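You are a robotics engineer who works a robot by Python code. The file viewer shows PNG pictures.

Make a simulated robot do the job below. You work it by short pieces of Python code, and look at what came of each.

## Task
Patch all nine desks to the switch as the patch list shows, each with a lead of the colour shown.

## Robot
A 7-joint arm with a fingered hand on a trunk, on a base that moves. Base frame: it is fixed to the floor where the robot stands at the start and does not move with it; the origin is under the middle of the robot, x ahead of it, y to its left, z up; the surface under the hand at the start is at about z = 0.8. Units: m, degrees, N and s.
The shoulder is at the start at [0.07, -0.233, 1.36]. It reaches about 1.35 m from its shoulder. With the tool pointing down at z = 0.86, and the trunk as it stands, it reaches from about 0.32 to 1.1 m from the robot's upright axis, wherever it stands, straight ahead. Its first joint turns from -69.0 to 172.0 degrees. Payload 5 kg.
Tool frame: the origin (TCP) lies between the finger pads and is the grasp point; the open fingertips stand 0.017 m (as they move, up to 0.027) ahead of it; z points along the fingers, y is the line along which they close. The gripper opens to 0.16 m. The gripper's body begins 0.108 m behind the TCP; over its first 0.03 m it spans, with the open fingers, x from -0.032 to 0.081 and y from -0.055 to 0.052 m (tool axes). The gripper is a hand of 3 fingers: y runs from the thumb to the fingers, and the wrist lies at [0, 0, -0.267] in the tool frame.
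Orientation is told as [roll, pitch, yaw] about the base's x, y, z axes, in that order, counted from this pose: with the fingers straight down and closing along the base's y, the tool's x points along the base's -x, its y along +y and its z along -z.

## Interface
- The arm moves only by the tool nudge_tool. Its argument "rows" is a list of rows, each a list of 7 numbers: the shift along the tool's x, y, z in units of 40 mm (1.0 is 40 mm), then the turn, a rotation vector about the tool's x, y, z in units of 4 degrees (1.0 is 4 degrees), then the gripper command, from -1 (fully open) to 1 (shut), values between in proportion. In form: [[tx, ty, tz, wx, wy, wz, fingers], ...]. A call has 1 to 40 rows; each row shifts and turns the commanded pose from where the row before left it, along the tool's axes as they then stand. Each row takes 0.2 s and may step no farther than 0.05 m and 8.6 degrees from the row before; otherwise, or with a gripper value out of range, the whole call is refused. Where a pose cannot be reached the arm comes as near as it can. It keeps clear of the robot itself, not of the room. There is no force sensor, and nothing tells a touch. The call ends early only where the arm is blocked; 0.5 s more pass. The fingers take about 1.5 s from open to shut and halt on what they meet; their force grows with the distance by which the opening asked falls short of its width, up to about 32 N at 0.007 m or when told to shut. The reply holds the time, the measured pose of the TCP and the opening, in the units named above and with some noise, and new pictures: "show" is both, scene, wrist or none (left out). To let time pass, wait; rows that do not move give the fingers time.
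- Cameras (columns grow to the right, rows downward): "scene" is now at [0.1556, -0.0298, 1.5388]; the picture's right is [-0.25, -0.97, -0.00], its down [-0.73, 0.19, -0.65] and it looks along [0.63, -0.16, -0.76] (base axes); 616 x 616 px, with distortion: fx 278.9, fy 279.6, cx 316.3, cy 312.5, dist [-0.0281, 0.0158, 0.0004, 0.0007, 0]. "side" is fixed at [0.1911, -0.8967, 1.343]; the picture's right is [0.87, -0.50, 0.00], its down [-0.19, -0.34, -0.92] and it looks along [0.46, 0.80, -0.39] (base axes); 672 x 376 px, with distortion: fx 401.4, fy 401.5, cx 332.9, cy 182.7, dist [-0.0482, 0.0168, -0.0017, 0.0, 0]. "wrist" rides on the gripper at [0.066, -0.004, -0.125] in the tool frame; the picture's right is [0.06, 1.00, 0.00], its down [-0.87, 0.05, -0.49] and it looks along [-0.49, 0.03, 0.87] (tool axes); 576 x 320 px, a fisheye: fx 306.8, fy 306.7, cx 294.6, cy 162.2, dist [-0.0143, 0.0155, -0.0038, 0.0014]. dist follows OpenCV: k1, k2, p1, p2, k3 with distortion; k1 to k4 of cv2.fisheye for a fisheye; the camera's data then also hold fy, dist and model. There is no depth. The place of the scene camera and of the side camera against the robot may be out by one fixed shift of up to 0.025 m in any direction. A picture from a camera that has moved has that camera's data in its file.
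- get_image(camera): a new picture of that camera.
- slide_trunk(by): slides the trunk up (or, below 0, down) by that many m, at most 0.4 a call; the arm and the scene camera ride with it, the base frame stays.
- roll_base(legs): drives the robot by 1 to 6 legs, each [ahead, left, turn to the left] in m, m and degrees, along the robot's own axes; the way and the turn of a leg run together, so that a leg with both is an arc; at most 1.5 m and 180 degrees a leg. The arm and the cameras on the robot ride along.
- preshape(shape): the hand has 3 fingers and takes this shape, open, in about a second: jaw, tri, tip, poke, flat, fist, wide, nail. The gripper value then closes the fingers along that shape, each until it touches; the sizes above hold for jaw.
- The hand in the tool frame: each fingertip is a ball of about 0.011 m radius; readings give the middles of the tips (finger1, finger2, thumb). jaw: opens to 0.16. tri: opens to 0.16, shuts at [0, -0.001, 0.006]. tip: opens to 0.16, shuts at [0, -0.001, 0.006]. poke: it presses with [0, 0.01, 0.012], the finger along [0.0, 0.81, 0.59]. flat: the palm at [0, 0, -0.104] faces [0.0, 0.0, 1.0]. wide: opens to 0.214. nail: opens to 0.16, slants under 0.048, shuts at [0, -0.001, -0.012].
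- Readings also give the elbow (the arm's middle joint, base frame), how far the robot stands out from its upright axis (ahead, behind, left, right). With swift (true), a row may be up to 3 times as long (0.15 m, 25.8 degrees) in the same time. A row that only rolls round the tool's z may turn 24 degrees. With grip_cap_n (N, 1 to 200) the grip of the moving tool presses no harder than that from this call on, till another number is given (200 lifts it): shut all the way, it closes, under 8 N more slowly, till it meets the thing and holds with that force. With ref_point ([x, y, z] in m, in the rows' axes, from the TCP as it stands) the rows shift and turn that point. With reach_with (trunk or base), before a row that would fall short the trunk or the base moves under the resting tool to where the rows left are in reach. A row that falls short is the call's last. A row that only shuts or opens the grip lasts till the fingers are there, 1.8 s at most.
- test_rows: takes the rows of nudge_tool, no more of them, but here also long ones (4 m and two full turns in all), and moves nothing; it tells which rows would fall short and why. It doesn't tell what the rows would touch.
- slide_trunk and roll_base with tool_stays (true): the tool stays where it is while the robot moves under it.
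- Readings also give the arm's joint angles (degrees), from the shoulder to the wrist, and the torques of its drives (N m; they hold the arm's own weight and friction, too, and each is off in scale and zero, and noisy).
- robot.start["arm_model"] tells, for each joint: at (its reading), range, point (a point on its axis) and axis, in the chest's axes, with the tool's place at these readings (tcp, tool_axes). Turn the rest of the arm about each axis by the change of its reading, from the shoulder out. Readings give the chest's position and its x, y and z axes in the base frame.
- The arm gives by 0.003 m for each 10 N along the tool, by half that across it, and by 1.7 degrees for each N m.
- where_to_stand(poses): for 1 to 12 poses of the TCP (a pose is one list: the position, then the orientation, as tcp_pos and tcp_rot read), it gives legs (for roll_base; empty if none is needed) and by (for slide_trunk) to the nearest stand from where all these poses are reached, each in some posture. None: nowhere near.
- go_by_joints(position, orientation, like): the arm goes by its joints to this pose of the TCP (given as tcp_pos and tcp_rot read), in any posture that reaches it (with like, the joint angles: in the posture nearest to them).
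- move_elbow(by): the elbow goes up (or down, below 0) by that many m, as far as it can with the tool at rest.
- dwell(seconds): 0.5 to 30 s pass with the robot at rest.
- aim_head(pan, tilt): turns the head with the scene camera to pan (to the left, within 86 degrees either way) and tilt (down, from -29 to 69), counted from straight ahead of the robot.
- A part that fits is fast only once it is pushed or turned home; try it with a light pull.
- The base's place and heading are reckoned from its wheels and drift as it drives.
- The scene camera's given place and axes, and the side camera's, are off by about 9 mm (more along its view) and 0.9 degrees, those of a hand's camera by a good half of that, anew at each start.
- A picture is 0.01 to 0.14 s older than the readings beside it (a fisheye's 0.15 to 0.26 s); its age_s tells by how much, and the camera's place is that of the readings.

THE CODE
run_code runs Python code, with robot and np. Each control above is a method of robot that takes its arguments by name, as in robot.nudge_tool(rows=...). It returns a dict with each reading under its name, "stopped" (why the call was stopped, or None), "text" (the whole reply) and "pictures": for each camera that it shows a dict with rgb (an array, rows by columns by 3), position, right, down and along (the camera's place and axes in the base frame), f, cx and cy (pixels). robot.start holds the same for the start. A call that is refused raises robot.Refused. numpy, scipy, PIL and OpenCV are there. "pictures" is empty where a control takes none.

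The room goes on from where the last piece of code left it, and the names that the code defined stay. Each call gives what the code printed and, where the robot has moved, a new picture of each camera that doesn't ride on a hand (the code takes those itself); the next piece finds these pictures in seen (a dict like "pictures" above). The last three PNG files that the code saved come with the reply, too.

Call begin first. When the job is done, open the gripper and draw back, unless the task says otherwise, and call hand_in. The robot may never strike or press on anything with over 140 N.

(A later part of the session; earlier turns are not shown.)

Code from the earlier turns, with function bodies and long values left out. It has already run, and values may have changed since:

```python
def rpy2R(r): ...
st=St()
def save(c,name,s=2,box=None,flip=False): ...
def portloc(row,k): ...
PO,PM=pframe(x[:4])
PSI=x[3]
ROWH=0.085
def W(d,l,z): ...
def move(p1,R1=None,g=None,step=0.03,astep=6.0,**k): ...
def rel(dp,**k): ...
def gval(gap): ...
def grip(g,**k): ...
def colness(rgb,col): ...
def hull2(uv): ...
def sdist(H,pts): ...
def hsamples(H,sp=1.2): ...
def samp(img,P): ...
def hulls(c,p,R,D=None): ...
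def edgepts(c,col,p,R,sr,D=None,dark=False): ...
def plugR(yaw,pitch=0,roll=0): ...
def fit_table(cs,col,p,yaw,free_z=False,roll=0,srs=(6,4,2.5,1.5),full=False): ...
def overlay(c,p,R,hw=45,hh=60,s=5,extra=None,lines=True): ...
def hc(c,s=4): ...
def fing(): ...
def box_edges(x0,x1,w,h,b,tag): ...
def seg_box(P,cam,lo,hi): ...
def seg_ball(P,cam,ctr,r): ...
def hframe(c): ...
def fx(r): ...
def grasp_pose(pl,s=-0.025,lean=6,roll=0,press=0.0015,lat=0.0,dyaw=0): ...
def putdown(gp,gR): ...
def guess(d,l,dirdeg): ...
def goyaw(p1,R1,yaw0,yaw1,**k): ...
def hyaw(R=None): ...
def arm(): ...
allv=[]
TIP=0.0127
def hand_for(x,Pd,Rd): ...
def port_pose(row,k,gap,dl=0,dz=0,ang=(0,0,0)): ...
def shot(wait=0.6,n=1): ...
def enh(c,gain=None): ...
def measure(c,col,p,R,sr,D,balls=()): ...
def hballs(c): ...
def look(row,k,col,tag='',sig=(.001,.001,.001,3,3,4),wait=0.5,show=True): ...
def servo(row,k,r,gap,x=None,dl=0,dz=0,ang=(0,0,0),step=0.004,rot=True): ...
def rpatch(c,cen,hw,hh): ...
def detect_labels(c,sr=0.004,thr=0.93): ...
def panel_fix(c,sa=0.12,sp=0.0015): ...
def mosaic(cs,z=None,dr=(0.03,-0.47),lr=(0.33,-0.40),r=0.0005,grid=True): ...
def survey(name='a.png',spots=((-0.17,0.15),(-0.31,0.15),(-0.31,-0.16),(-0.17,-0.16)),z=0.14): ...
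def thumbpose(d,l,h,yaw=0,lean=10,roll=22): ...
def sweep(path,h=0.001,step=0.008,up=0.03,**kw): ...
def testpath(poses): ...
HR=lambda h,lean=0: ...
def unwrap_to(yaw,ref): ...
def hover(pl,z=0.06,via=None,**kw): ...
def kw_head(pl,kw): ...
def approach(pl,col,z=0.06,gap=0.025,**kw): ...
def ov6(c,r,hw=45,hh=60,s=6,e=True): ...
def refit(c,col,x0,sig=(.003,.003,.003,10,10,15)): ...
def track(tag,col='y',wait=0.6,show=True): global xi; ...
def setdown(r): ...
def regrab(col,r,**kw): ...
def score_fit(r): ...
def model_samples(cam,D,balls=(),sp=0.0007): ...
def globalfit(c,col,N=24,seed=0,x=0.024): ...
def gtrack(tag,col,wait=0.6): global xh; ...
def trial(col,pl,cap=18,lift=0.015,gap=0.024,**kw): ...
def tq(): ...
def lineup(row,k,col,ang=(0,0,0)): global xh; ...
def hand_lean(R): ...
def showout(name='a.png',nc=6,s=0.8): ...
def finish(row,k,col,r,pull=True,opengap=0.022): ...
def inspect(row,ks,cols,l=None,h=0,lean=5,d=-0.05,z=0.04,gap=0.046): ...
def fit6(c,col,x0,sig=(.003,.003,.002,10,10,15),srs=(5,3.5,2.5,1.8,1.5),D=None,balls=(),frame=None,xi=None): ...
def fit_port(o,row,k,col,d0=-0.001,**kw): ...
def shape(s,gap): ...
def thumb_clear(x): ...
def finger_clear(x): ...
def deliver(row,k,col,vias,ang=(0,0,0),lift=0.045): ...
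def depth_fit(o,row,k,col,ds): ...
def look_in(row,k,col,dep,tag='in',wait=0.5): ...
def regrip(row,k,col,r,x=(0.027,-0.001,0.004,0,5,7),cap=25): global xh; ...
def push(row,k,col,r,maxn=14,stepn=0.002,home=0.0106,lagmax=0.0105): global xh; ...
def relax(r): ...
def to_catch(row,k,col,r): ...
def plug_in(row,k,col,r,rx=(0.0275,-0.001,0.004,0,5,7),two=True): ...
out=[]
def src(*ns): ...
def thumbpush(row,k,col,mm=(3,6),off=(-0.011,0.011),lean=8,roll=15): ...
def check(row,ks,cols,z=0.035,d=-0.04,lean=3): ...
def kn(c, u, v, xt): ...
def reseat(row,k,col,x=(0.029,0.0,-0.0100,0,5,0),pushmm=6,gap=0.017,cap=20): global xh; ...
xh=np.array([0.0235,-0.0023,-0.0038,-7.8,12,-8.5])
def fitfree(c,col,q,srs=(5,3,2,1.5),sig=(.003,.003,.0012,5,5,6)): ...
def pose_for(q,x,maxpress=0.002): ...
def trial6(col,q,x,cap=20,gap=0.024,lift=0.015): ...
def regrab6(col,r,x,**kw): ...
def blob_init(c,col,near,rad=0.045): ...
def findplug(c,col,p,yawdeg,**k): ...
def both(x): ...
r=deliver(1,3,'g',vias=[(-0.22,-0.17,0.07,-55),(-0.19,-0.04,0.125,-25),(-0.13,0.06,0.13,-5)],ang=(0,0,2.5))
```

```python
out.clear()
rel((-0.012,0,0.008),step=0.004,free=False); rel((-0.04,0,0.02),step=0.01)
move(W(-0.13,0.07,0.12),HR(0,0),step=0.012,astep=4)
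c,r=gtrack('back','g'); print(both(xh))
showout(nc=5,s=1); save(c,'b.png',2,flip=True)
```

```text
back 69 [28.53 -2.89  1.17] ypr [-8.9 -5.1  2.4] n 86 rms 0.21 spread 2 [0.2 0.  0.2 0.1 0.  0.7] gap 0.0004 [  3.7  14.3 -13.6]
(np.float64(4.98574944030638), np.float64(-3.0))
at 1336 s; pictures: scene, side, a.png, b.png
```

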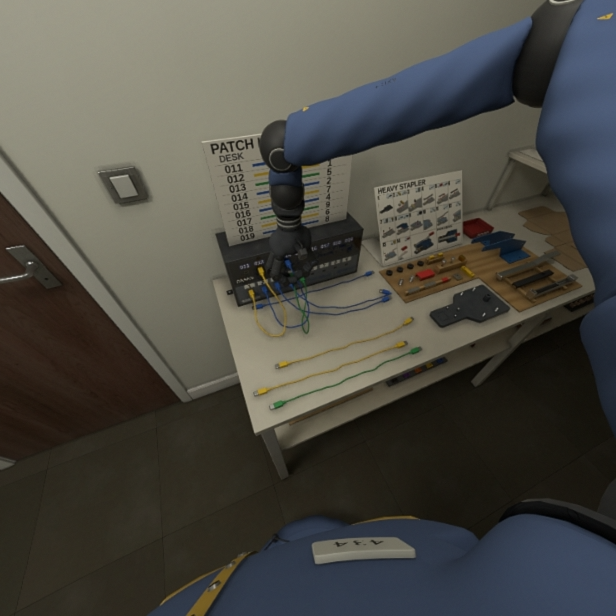

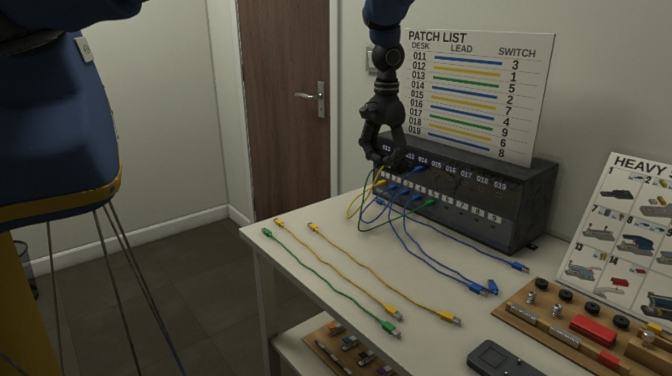

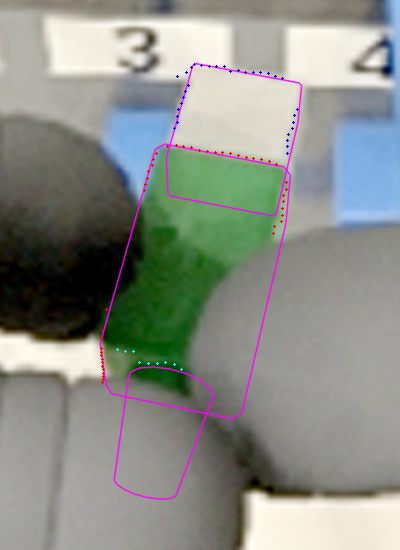

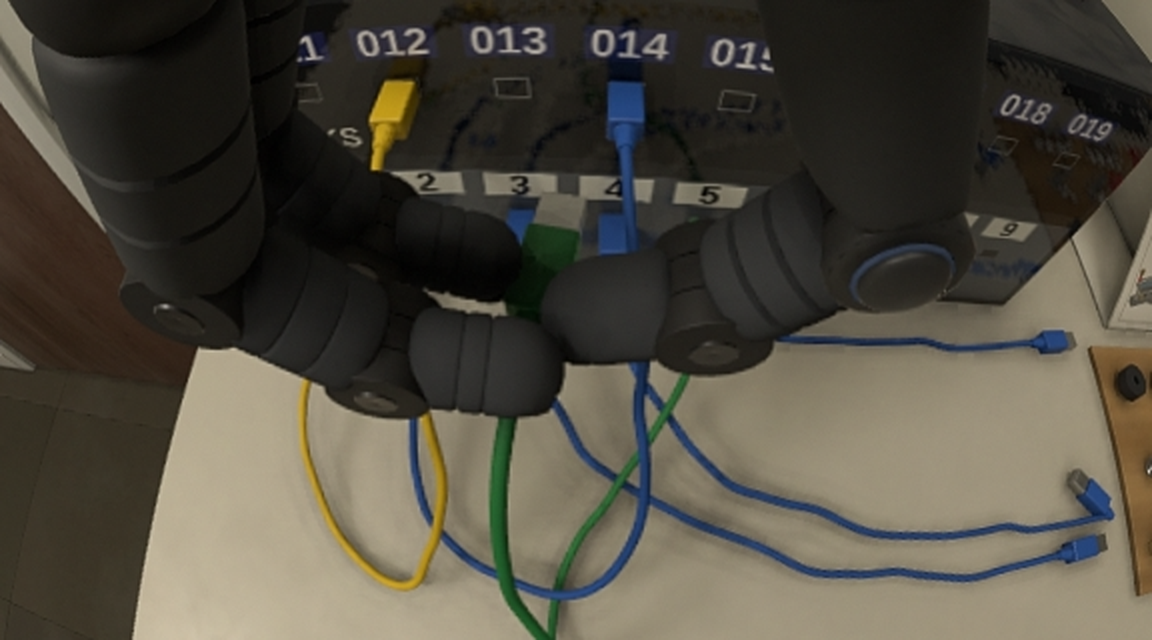

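```python
def deliver(row,k,col,vias,ang=(0,0,0),lift=0.045):
    global xh
    if lift: move(st.p+[0,0,lift],step=0.012)
    for d,l,z,h in vias: move(W(d,l,z),HR(h,4),step=0.015,astep=5)
    st.head=0; x0=xh.copy()
    p1,R1=hand_for(xh,*port_pose(row,k,0.05,dz=0.016)); move(p1,R1,step=0.015,astep=5)
    c,r=gtrack('carried',col)
    if r['score']<58 and (abs(xh[4]-x0[4])>6 or abs(xh[5]-x0[5])>7): print('   doubtful fit, keeping the old one'); xh=x0
    print('   clear thumb %.1f fingers %.1f'%(thumb_clear(xh),finger_clear(xh)))
    if np.abs(xh[3:]-x0[3:]).max()>10: raise RuntimeError('plug has shifted in the hand')
    p1,R1=hand_for(xh,*port_pose(row,k,0.022,dz=0.004,ang=ang)); move(p1,R1,step=0.01,astep=4)
    return lineup(row,k,col,ang=ang)
out.clear()
ang=(0,0,1)
p1,R1=hand_for(xh,*port_pose(1,3,0.04,dz=0.012,ang=ang)); move(p1,R1,step=0.012,astep=4)
p1,R1=hand_for(xh,*port_pose(1,3,0.022,dz=0.003,ang=ang)); move(p1,R1,step=0.01,astep=4)
r=lineup(1,3,'g',ang=ang); print(both(xh))
showout(nc=5,s=1); save(r['o'],'b.png',2,flip=True)
```

```text
far tip [-21.71  -0.51   2.6 ] (ref [-22.5   -0.6    4.06] ) ang [-0.   0.5 -1.2] | hand [29.44 -2.89 -0.06] ypr [-8.9 -4.4  0.2] n 81 rms 0.19 | lag [-0.5 -0.6  0.9] nd 17 gap 0.0004
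9 tip [-9.71  1.05  0.74] (ref [-9.68  1.22  0.91] ) ang [ 0.1  0.6 -0.3] | hand [29.03 -3.07  0.4 ] ypr [-8.8 -4.1  0.3] n 71 rms 0.22 | lag [-1.2  0.6  1.9] nd 12 gap 0.0004
4 tip [-3.17 -0.05 -1.28] (ref [-3.51 -0.03 -0.84] ) ang [-0.1  0.2  0.2] | hand [29.43 -3.   -0.02] ypr [-9.1 -4.5 -0.2] n 79 rms 0.26 | lag [-0.7  0.5  1.2] nd 8 gap 0.0004
1 tip [-0.54  0.52 -1.06] (ref [-0.71  0.48 -0.57] ) ang [-0.2  0.6 -0.7] | hand [29.38 -2.96 -0.09] ypr [-9.  -4.  -0.9] n 76 rms 0.26 | lag [-0.4  1.1  0.6] nd 8 gap 0.0004
    dtq [ 0.34  0.    0.32 -0.28  0.23 -0.26  0.02]
(np.float64(6.37068136915562), np.float64(-2.0))
at 1342 s; pictures: scene, side, a.png, b.png
```

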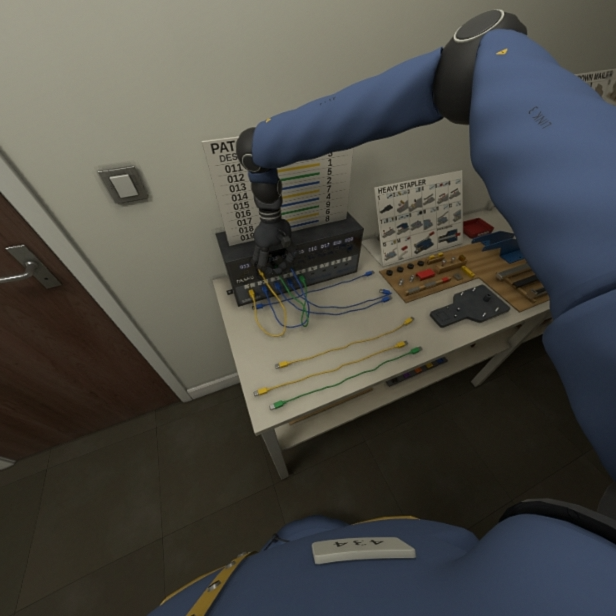

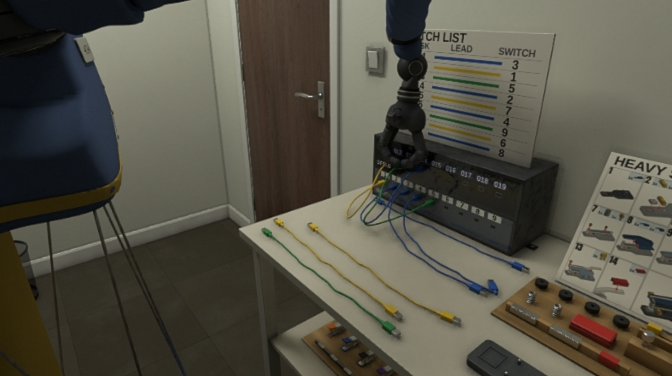

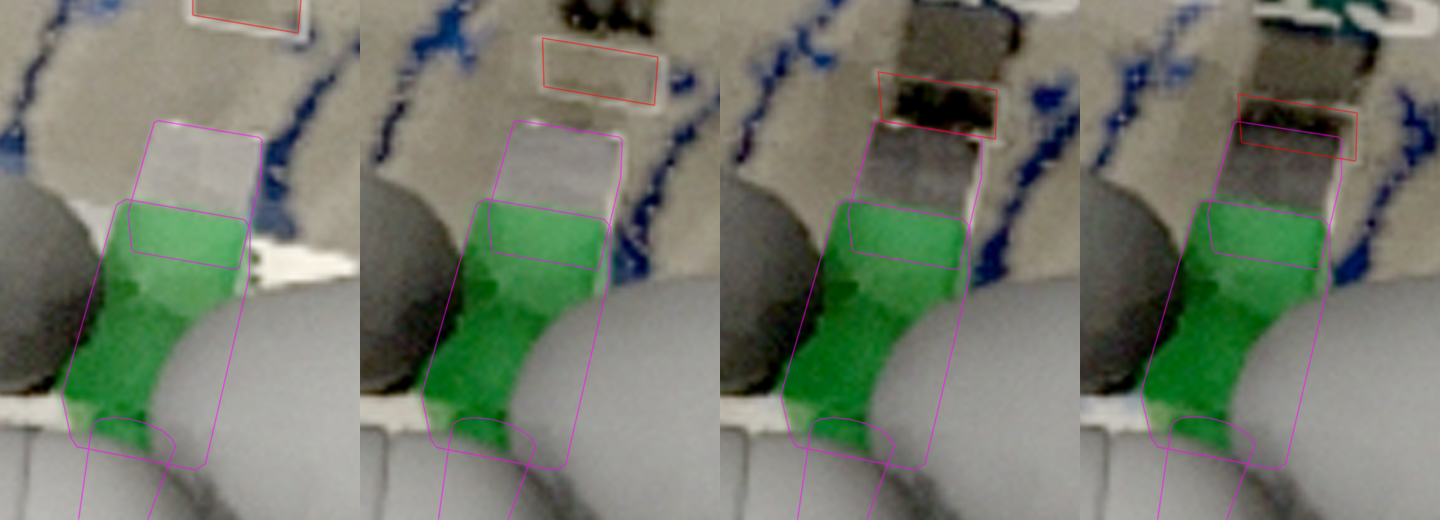

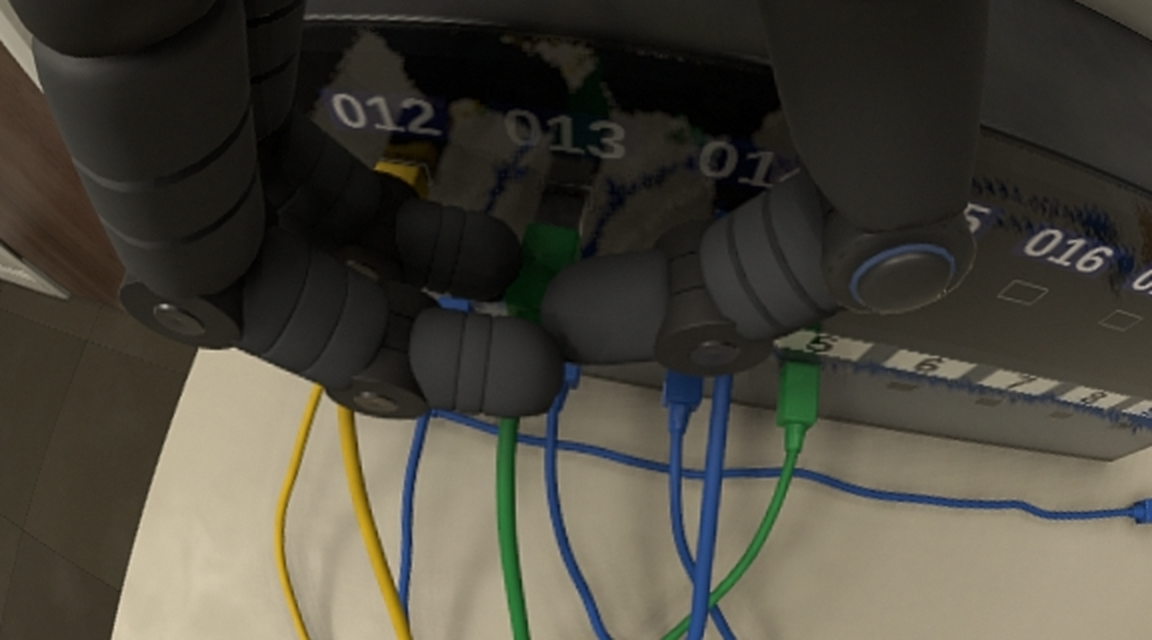

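```python
out.clear()
rel((0,-0.0004,0.0006),free=False)
r,ok=to_catch(1,3,'g',r); print(ok)
if ok=='catch':
    r,ok=push(1,3,'g',r,maxn=2); print(ok)
showout(nc=6,s=0.8)
```

```text
enter tip [ 1.42 -0.22  0.9 ] (ref [ 0.93 -0.09  0.24] ) ang [-0.4 -1.9 -4.1] | hand [29.63 -3.11  0.53] ypr [-9.3 -6.5 -4.3] n 76 rms 0.23 | lag [-0.8  1.2  0.3] nd 7 gap 0.0004
      lean -4.6 extra lag 0.1 dtq [-1.05  0.39 -0.63  0.05]
enter tip [ 1.62 -0.22  1.69] (ref [ 1.58 -0.7   1.18] ) ang [-0.1 -1.7 -2.6] | hand [29.29 -2.48  0.39] ypr [-9.1 -6.2 -2.9] n 72 rms 0.22 | lag [-2.1  0.5  1.2] nd 6 gap 0.0004
      lean -4.5 extra lag 1.4 dtq [-2.61  1.45 -1.6   0.  ]
enter tip [ 2.11 -0.29  0.81] (ref [ 3.36 -0.44  1.07] ) ang [-1.4 -1.9 -2.5] | hand [28.08 -2.32 -0.56] ypr [-10.5  -6.6  -2.9] n 68 rms 0.23 | lag [-2.3  0.7  1.3] nd 5 gap 0.0004
      lean -4.7 extra lag 1.6 dtq [-3.24  1.97 -1.79  0.05]
in depth 4.6 (by hand 6.0) ang [-0.4 -0.9 -0.1] | hand [28.  -2.  -0.5 -9.4 -5.6 -0.5] n 54 edge 1.0 | lag [-1.7  0.4  0.7] gap 0.0004
      lean -4.7 extra lag 1.0 dtq [-3.24  1.99 -1.71  0.06]
in depth 6.2 (by hand 6.6) ang [-1.5 -1.3 -1. ] | hand [ 28.3  -2.3  -1.2 -10.5  -6.1  -1.2] n 55 edge 1.0 | lag [-2.4  0.7  1.5] gap 0.0004
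      lean -4.8 extra lag 1.7 dtq [-3.35  2.14 -1.78  0.03]
catch
in depth 7.1 (by hand 9.3) ang [-2.2  0.4 -0.3] | hand [ 26.2  -2.2  -2.3 -11.2  -3.4  -0.7] n 39 edge 1.0 | lag [-1.4  1.4  2.2] gap 0.0004
      lean -3.8 extra lag 0.7 dtq [-1.45  0.96 -1.03  0.05]
in depth 7.3 (by hand 9.3) ang [-2.6 -0.2 -0.2] | hand [ 25.4  -2.1  -3.1 -11.7  -2.4  -0.7] n 32 edge 1.0 | lag [-2.3  1.3  2.6] gap 0.0004
      lean -2.1 extra lag 1.6 dtq [-2.9   1.95 -1.66  0.01]
SLIPPED
slip
at 1350 s; pictures: scene, side, a.png
```

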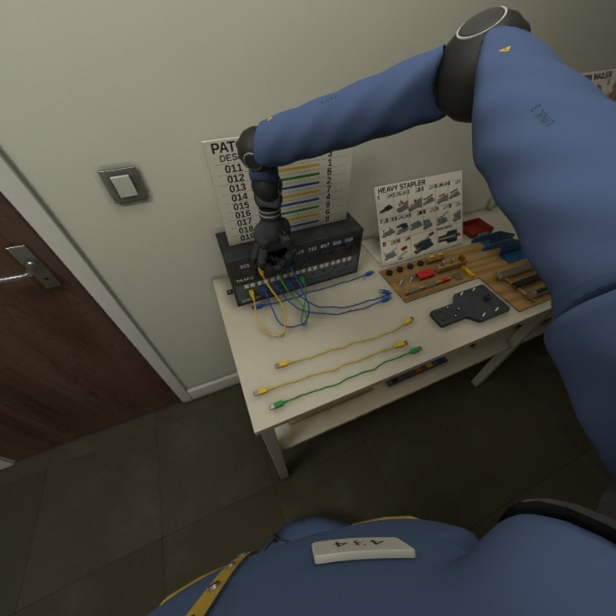

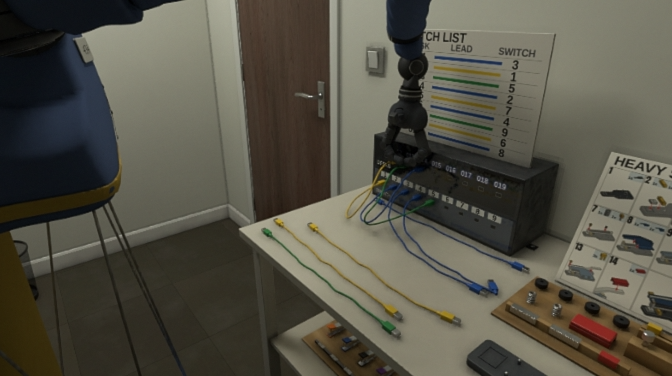

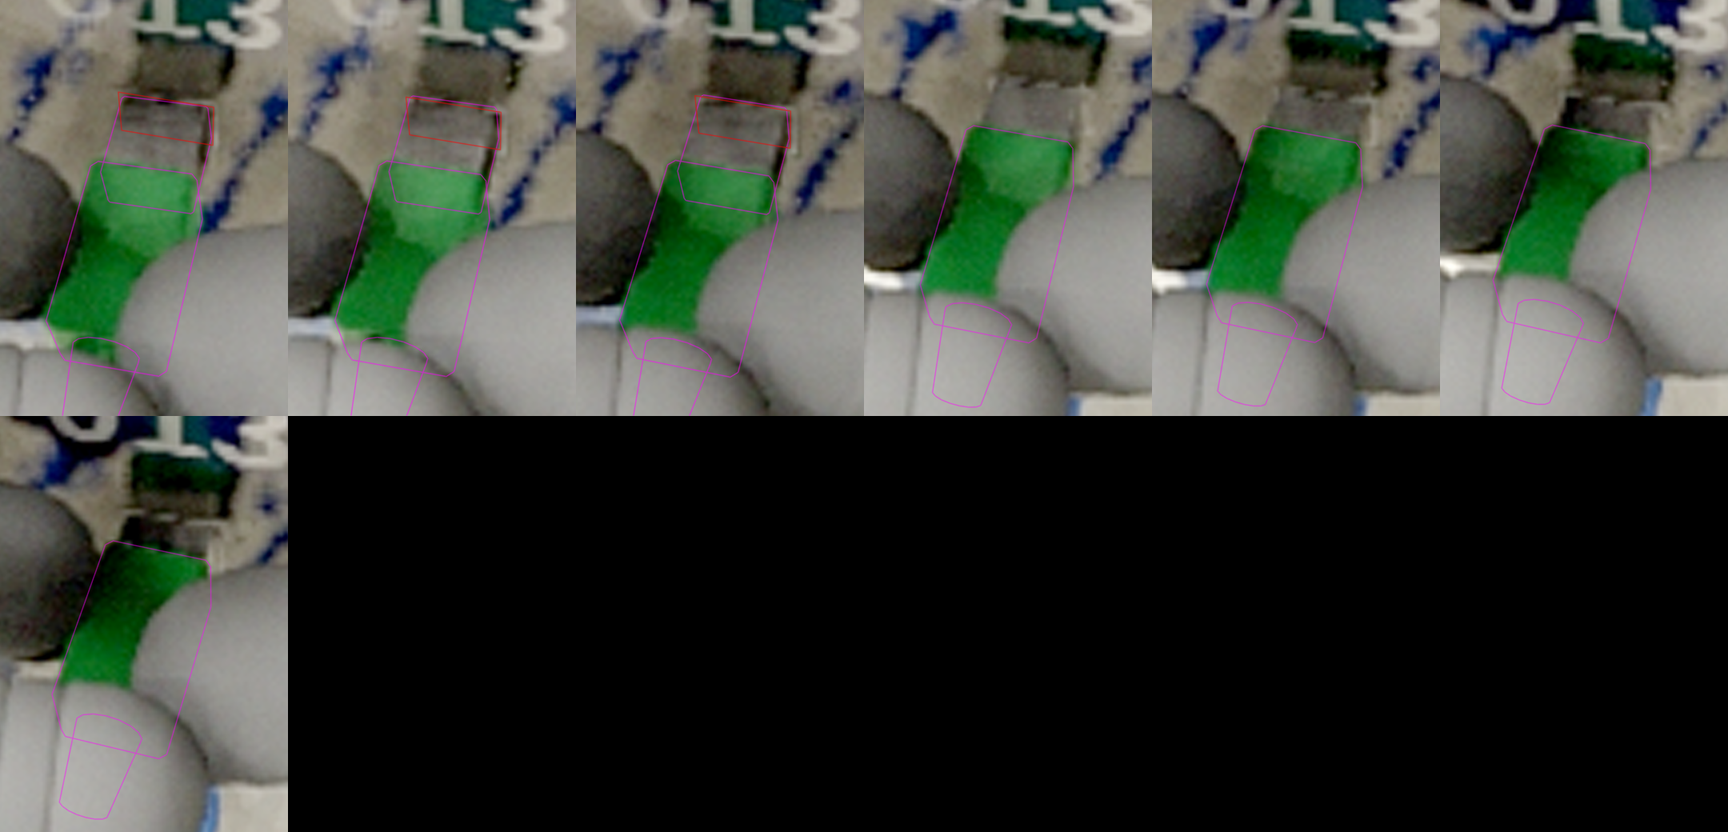

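```python
def jawpush(row,k,col,dep,x=(0.029,0.0,-0.0100,0,5,0),gap=0.017,cap=20,tojaw=True):
    global xh
    x=np.array(x,float)
    if tojaw:
        move(W(-0.07,portloc(row,k)[1],row*ROWH+0.055),HR(0,5),step=0.015); shape('jaw',gap)
    Pd=PO+PM@(portloc(row,k)+[dep-TIP,0,0]); p1,R1=hand_for(x,Pd,PM)
    move(p1+PM@[-0.012,0,0.035],R1,step=0.02); move(p1+PM@[-0.003,0,0.018],R1,step=0.008); st.head=0; xh=x.copy()
    r=look_in(row,k,col,dep,'above'); o=r['o']; dep=r['tip'][0]
    p1,R1=hand_for(x,PO+PM@(portloc(row,k)+[dep-TIP,0,0]),PM)
    move(st.p+(p1+PM@[-0.002,0,0.006]-o['tcp']),R1@o['R'].T@st.R,step=0.005,free=False)
    o=panel_fix(shot()); move(st.p+(p1-o['tcp']),step=0.004,free=False)
    r=look_in(row,k,col,dep,'placed'); st.lag0=(r['o']['tcp']-st.p)@PM; st.tq0=tq()
    grip(1.0,grip_cap_n=cap,free=False); r=look_in(row,k,col,None,'gripped',wait=0.8); xh=r['x'].copy()
    r,ok=push(row,k,col,r,home=0.0112)
    lag=-((r['o']['tcp']-st.p)@PM-st.lag0)[0]; rel((-lag+0.001,0,0),free=False,step=0.003)
    grip(gval(gap),free=False); rel((-0.001,0,0.003),free=False); q=look_in(row,k,col,r['tip'][0],'open')
    rel((-0.003,0,0.022),step=0.006); return q,ok
def letgo(row,k,col,r,gap=0.02):
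    relax(r); grip(gval(gap),free=False); q=look_in(row,k,col,r['tip'][0]+0.001,'open'); rel((-0.002,0,0.022),step=0.006); return q
out.clear()
q=letgo(1,3,'g',r)
q,ok=jawpush(1,3,'g',q['tip'][0]); print(ok)
check(1,[2,3,4],'ygb')
showout(nc=7,s=0.65)
```

```text
open depth 7.2 (by hand 8.5) ang [-1.8 -1.8 -0.9] | hand [ 25.   -1.9  -1.9 -10.8  -3.9  -1.5] n 124 edge 0.9 | lag [-0.4  1.1  1.5] gap 0.0195
above depth 6.9 (by hand 2.5) ang [-2.  -1.3 -0.6] | hand [ 31.7  -0.5 -29.3  -2.    3.8  -0.5] n 118 edge 0.9 | lag [-1.7  0.7  1. ] gap 0.0182
placed depth 6.8 (by hand 7.6) ang [-1.4 -1.8  0.3] | hand [ 28.2   0.9 -10.6  -1.6   3.4  -0.2] n 120 edge 0.8 | lag [-0.6  0.4  1.3] gap 0.0182
gripped depth 6.9 (by hand 7.6) ang [ 3.8 -0.2  0.1] | hand [ 28.2   0.3 -10.7   3.8   5.    0.1] n 80 edge 0.8 | lag [-0.6  0.4  1.3] gap 0.0052
in depth 7.0 (by hand 7.0) ang [ 2.9 -0.1 -0.8] | hand [ 28.1   0.2 -10.5   2.8   5.1  -0.9] n 75 edge 0.8 | lag [-2.4  0.5  1.1] gap 0.005
      lean 5.1 extra lag 1.8 dtq [-1.78  1.42 -0.97 -0.02]
in depth 6.9 (by hand 7.7) ang [ 2.9  1.1 -0.3] | hand [ 27.4   0.2 -10.3   2.8   6.1  -0.3] n 74 edge 0.8 | lag [-3.6  0.2  1. ] gap 0.005
      lean 5.0 extra lag 3.0 dtq [-3.88  2.34 -1.9  -0.05]
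in depth 8.5 (by hand 8.5) ang [ 1.6  0.8 -1.3] | hand [ 27.8   0.3 -10.4   2.    5.5  -1.5] n 80 edge 0.8 | lag [-4.5  0.2  1.3] gap 0.005
      lean 4.7 extra lag 3.8 dtq [-5.18  3.15 -2.68 -0.03]
in depth 12.0 (by hand 11.6) ang [ 2.6 -0.2 -0.4] | hand [ 28.3   0.3 -10.6   2.9   4.6  -0.5] n 77 edge 0.7 | lag [-3.4  0.7  1.4] gap 0.005
      lean 4.8 extra lag 2.8 dtq [-3.66  2.33 -1.92 -0.04]
in depth 12.5 (by hand 12.5) ang [ 2.2  0.2 -1.2] | hand [ 28.   -0.1 -10.5   2.6   5.   -1.2] n 75 edge 0.8 | lag [-4.7  1.   1.3] gap 0.005
      lean 4.8 extra lag 4.0 dtq [-5.99  3.42 -3.06 -0.03]
in depth 12.1 (by hand 12.7) ang [ 2.1  0.  -0.2] | hand [ 27.4   0.1 -10.    2.5   4.7  -0.2] n 74 edge 0.8 | lag [-6.4  1.3  1. ] gap 0.0051
      lean 4.7 extra lag 5.8 dtq [-7.34  4.05 -3.72 -0.09]
in depth 12.3 (by hand 12.7) ang [ 2.1 -0.7 -0.3] | hand [27.3  0.1 -9.8  2.5  3.8 -0.3] n 76 edge 0.8 | lag [-8.1  1.3  0.8] gap 0.0051
      lean 4.6 extra lag 7.5 dtq [-9.87  4.87 -4.94 -0.08]
HOME
open depth 12.9 (by hand 12.4) ang [ 0.3 -1.4  0. ] | hand [ 27.7   0.8 -12.8   0.7   3.4  -0.2] n 123 edge 0.7 | lag [-0.7  0.5  0.6] gap 0.0178
home
port 1 2 depth 11.1 (by hand -0.2) ang [-2.2 -1.9  0.9] | hand [ 37.3  -0.2 -38.   -2.3   1.2   0.8] n 122 edge 0.7 | lag [-1.1  0.5  1.4] gap 0.0507
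port 1 3 depth 12.4 (by hand -0.1) ang [-0.3 -0.5 -1.4] | hand [ 38.4  -1.1 -37.6  -0.5   2.8  -1.4] n 122 edge 0.6 | lag [-1.   0.5  0.5] gap 0.0508
port 1 4 depth 12.5 (by hand -0.8) ang [-0.7 -0.7 -3.1] | hand [ 39.3   0.6 -37.7  -0.8   2.3  -2.9] n 121 edge 0.7 | lag [-1.4 -0.8  0.9] gap 0.0508
at 1382 s; pictures: scene, side, a.png
```

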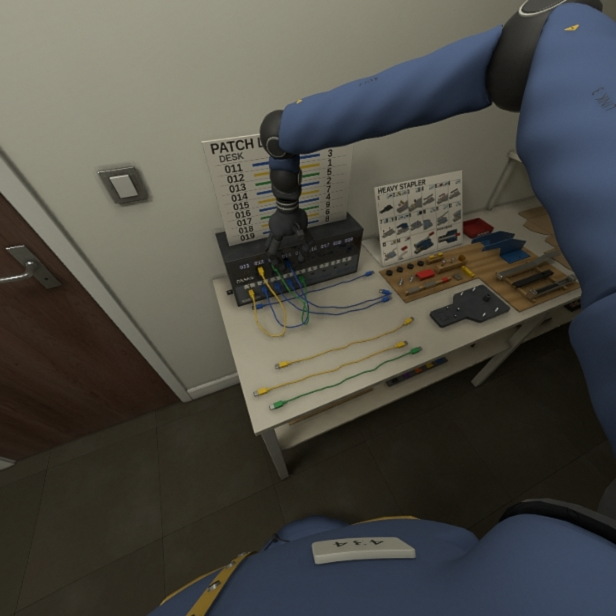

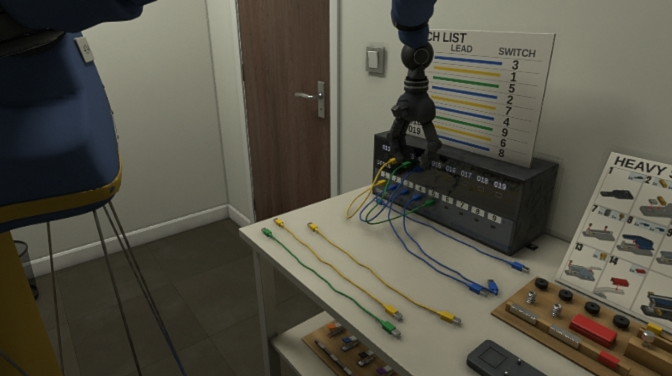

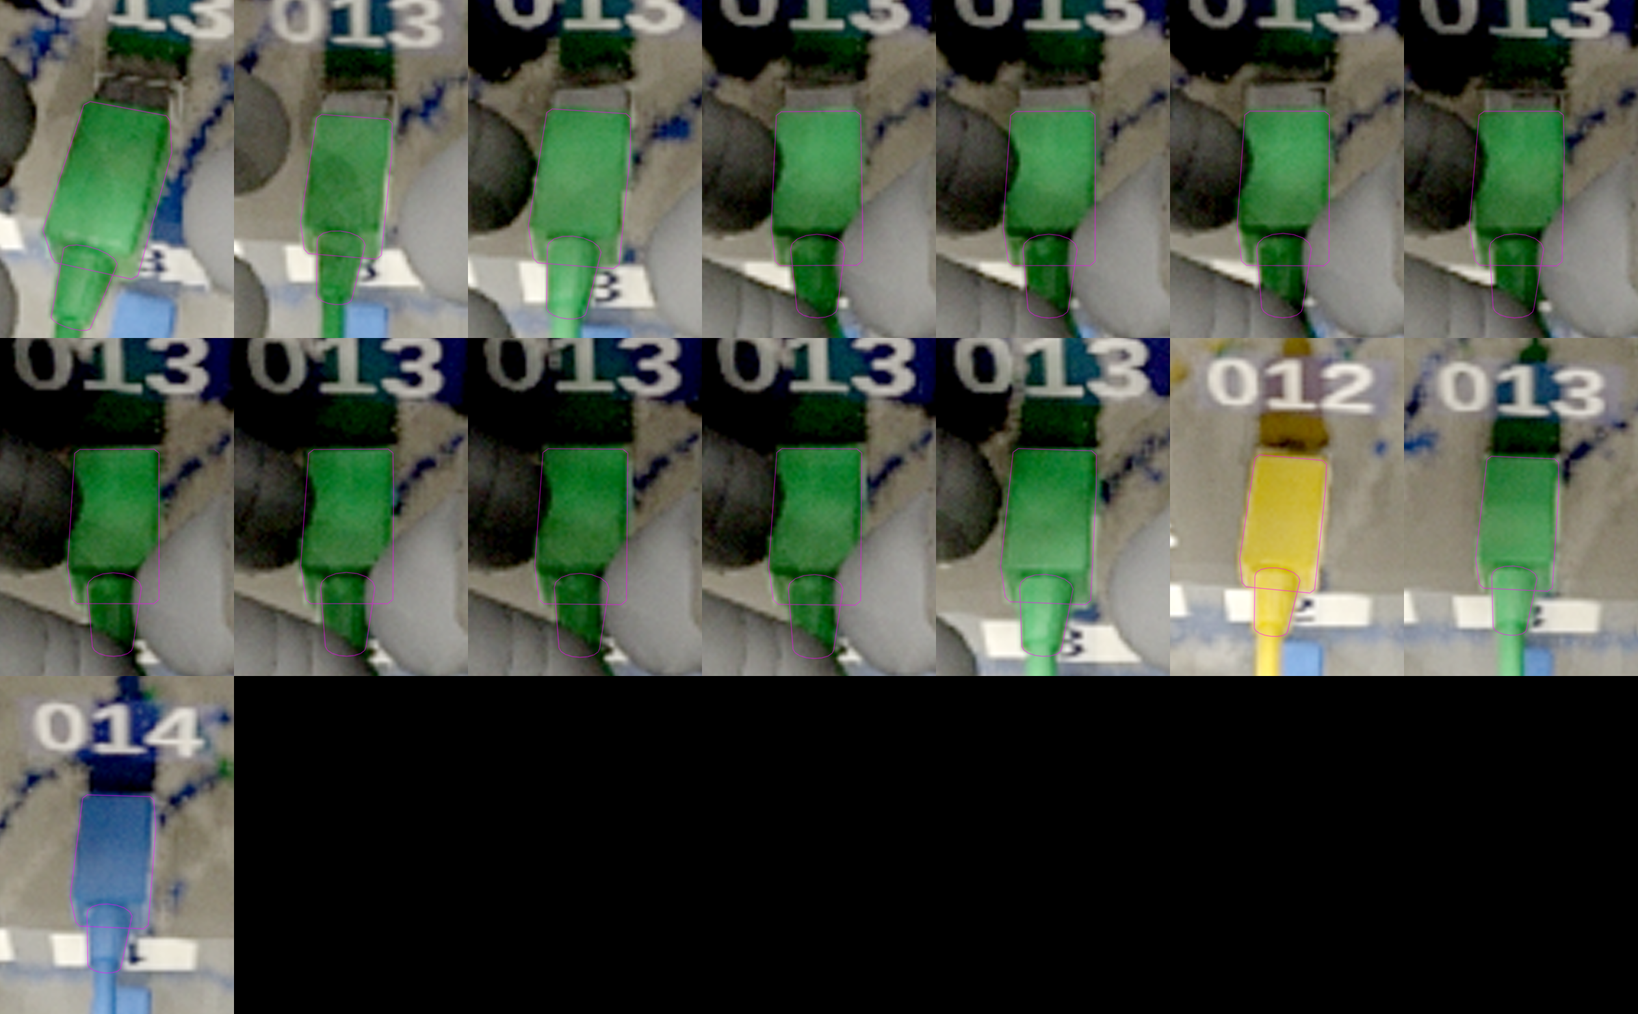

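```python
out.clear()
reseat(1,2,'y')
move(W(-0.12,0.10,0.16),HR(0,0),step=0.02)
shape('nail',0.16)
survey(spots=((-0.22,0.10),(-0.31,-0.14),(-0.17,-0.20)),z=0.15); st.head=0
```

```text
placed depth 11.3 (by hand 12.1) ang [-1.6 -0.   2.6] | hand [28.2  0.4 -9.7 -1.6  5.2  2.6] n 118 edge 0.8 | lag [-0.8  0.3  0.7] gap 0.0168
push depth 12.0 (by hand 13.3) ang [ 1.2 -1.   0.9] | hand [27.8  0.7 -9.2  1.2  4.   1.2] n 82 edge 0.8 | lag [-5.5 -0.2  0.4] gap 0.0039
      dtq [-4.58  3.35 -2.14 -0.06]
open depth 12.4 (by hand 13.5) ang [ 0.3 -2.2  1.3] | hand [ 27.7   0.5 -12.1   0.2   2.9   1.4] n 123 edge 0.7 | lag [-0.6 -0.2  0.3] gap 0.016
at 1406 s; pictures: scene, side, a.png
```

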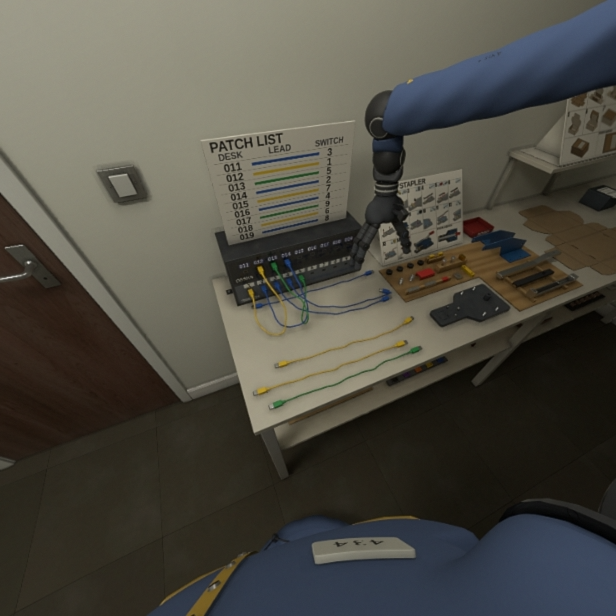

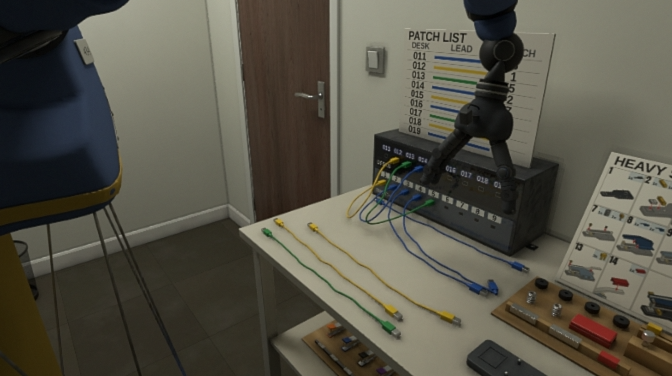

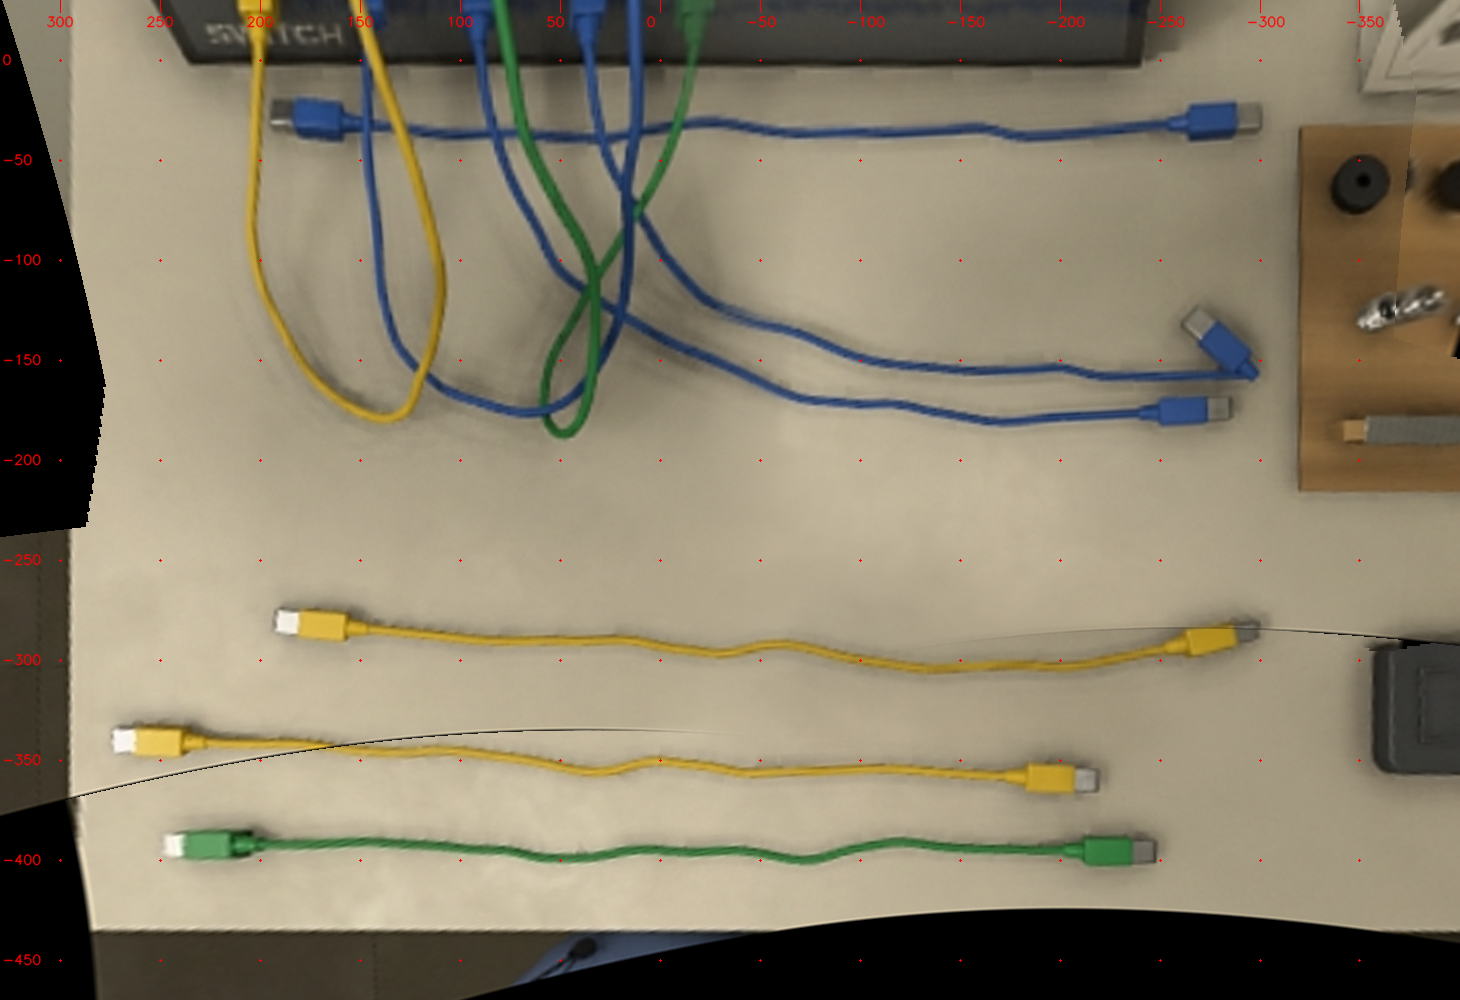

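```python
move(W(-0.20,-0.12,0.10),HR(0,0),step=0.03); grip(gval(0.10))
p,R=thumbpose(-0.152,-0.07,0.10,yaw=80); goyaw(p,R,PSI,PSI+80); st.head=80
sweep([(-0.152,-0.07),(-0.185,-0.12),(-0.205,-0.19),(-0.207,-0.235)],yaw=80,step=0.008)
p,R=thumbpose(-0.207,-0.23,0.10,yaw=80); move(p,R)
goyaw(W(-0.21,-0.18,0.09),rpy2R([0,12,PSI]),PSI+80,PSI); st.head=0; grip(-1)
c=shot(); save(mosaic([c],dr=(0.0,-0.36),lr=(0.05,-0.36),r=0.0004),'a.png',1)
```

```text
at 1428 s; pictures: scene, side, a.png
```

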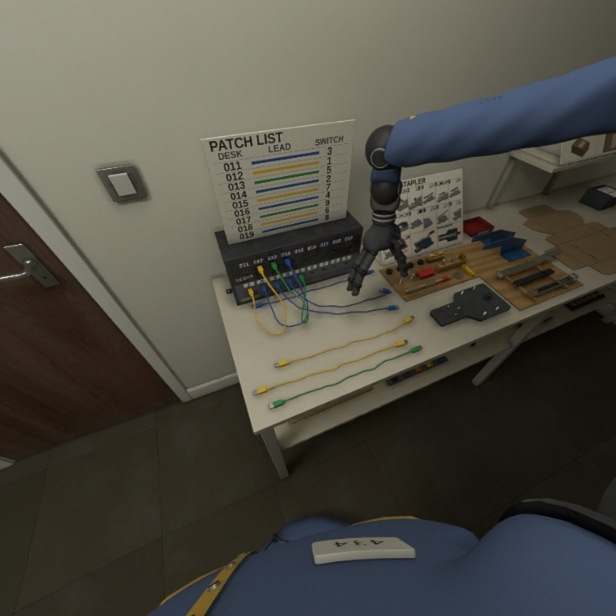

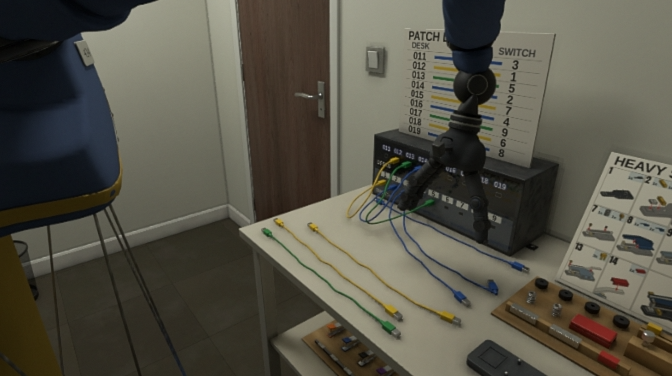

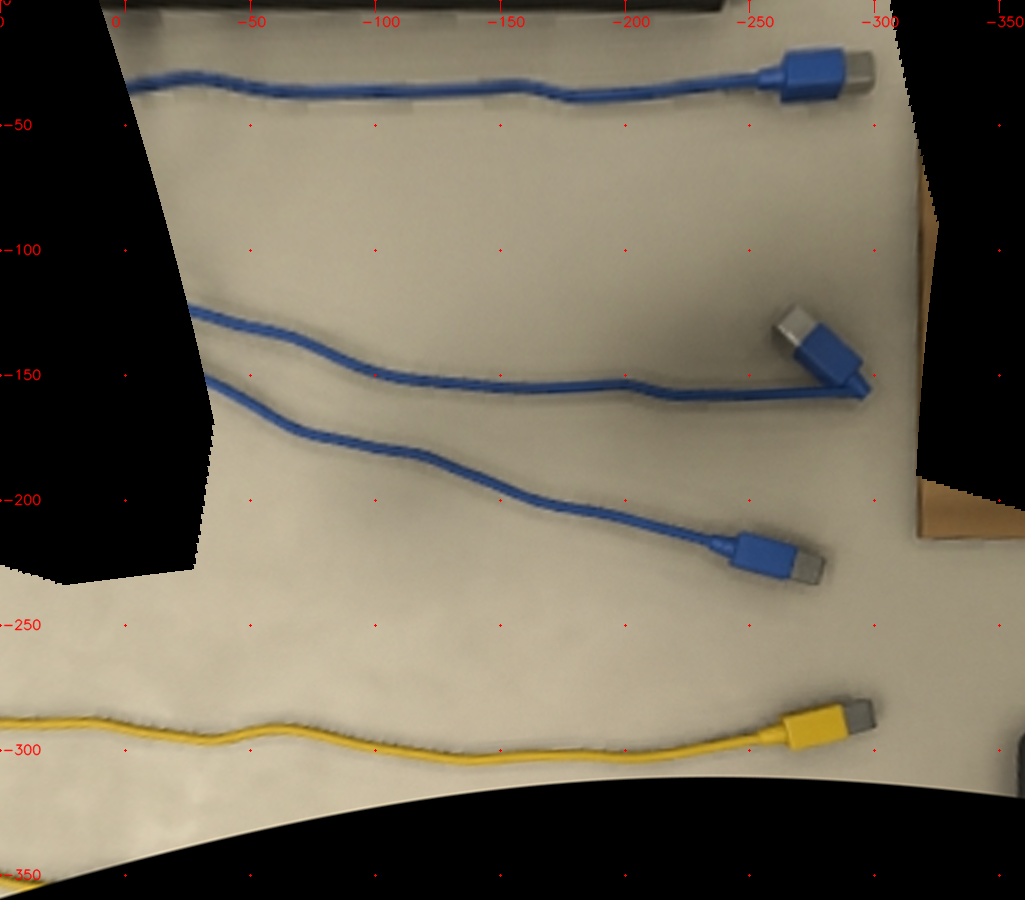

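```python
def go_pick(col,d,l,h,x,z=0.03):
    """hover over a plug, find it, and grasp it"""
    g=guess(d,l,h); q=dict(p=g['p'],R=plugR(g['yaw'])); gp,gR,_=pose_for(q,x)
    if st.g<gval(0.06)-0.01: grip(gval(0.05))
    if abs(h-st.head)>1: goyaw(gp+[0,0,0.07],gR,PSI+st.head,PSI+h)
    else: move(gp+[0,0,0.07],gR)
    st.head=h; move(gp+[0,0,z],gR,step=0.02); c=shot(); st.c=c
    q=findplug(c,col,g['p'],h); print('found',fx(q),round(q['score']))
    assert q['score']>70
    return trial6(col,q,x)
out.clear()
XP=(0.0275,0.0,0.0032,0,2,8)
r=go_pick('b',-0.222,-0.256,-105,XP)
showout(nc=3,s=1); save(allv[-1],'b.png',2,flip=True)
```

```text
found [-226.9  -266.9   -54.21] ypr [-105.4   -1.8   -0.9] n 160 rms 0.17 142
lies [-226.86 -267.08  -53.44] ypr [-105.    -1.7    0.3] n 156 rms 0.19
lowest tip -1.3
[-1.2 -0.7  0.4] 0.0236 [[14.6, 21.3, -11.9], [-14.8, 22.5, -12.3], [-0.2, -23.7, -13.3]]
open [27.53  0.62  2.37] ypr [-0.1  1.9  7.5] n 156 rms 0.14
firm 70 [26.02  0.02 -1.96] ypr [ 1.3 10.4 11.5] n 80 rms 0.15 spread 2 [0.  0.  0.  0.  0.7 0.2] gap 0.0002 [  5.9  14.2 -16. ]
clear 8.3 -4.8
at 1446 s; pictures: scene, side, a.png, b.png
```

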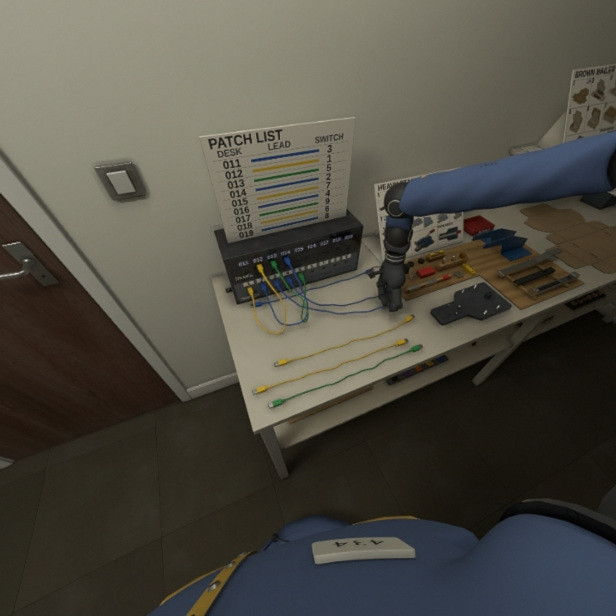

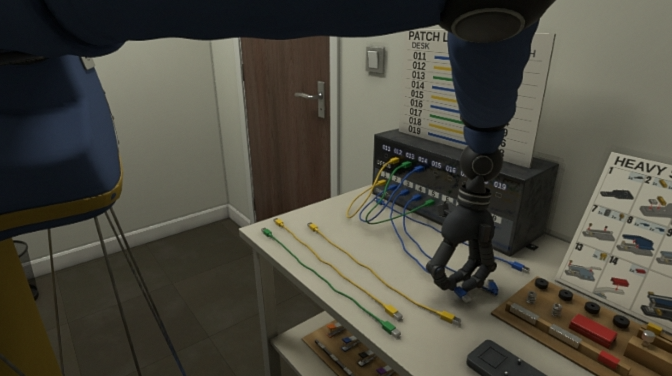

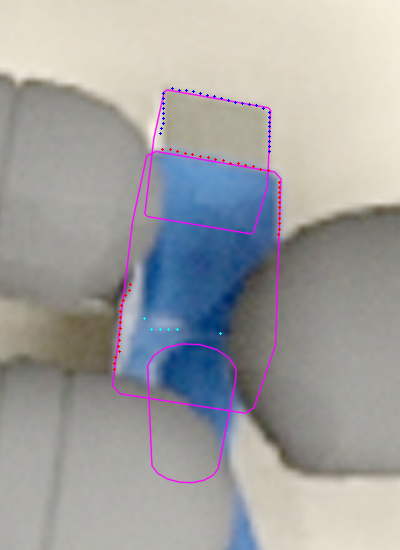

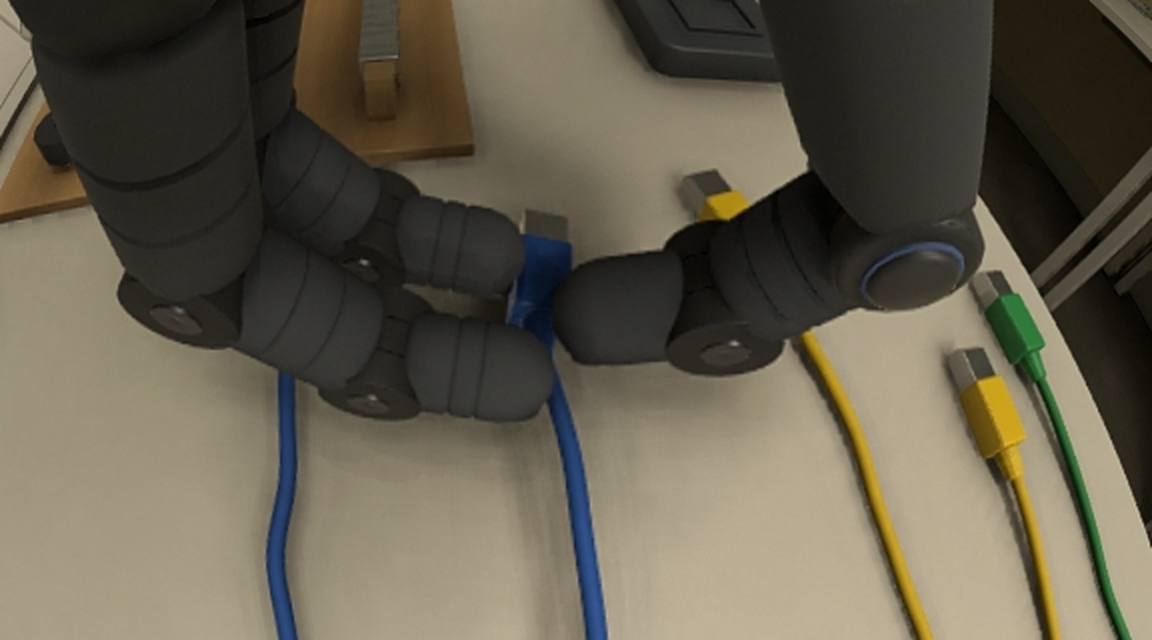

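```python
out.clear()
move(st.p+[0,0,0.045],step=0.012)
for d,l,z,h in [(-0.22,-0.15,0.07,-70),(-0.20,-0.02,0.125,-35),(-0.15,0.09,0.13,-10),(-0.11,0.16,0.125,0)]: move(W(d,l,z),HR(h,8),step=0.012,astep=5)
st.head=0; c,r=gtrack('carried','b')
showout(nc=3,s=1); save(allv[-1],'b.png',2,flip=True)
```

```text
carried 56 [24.26  0.02 -0.26] ypr [ 3.1 14.5 10.3] n 86 rms 0.29 spread 8 [1.3 0.1 1.7 0.3 2.8 2. ] gap 0.0002 [  4.7  14.2 -16. ]
at 1458 s; pictures: scene, side, a.png, b.png
```

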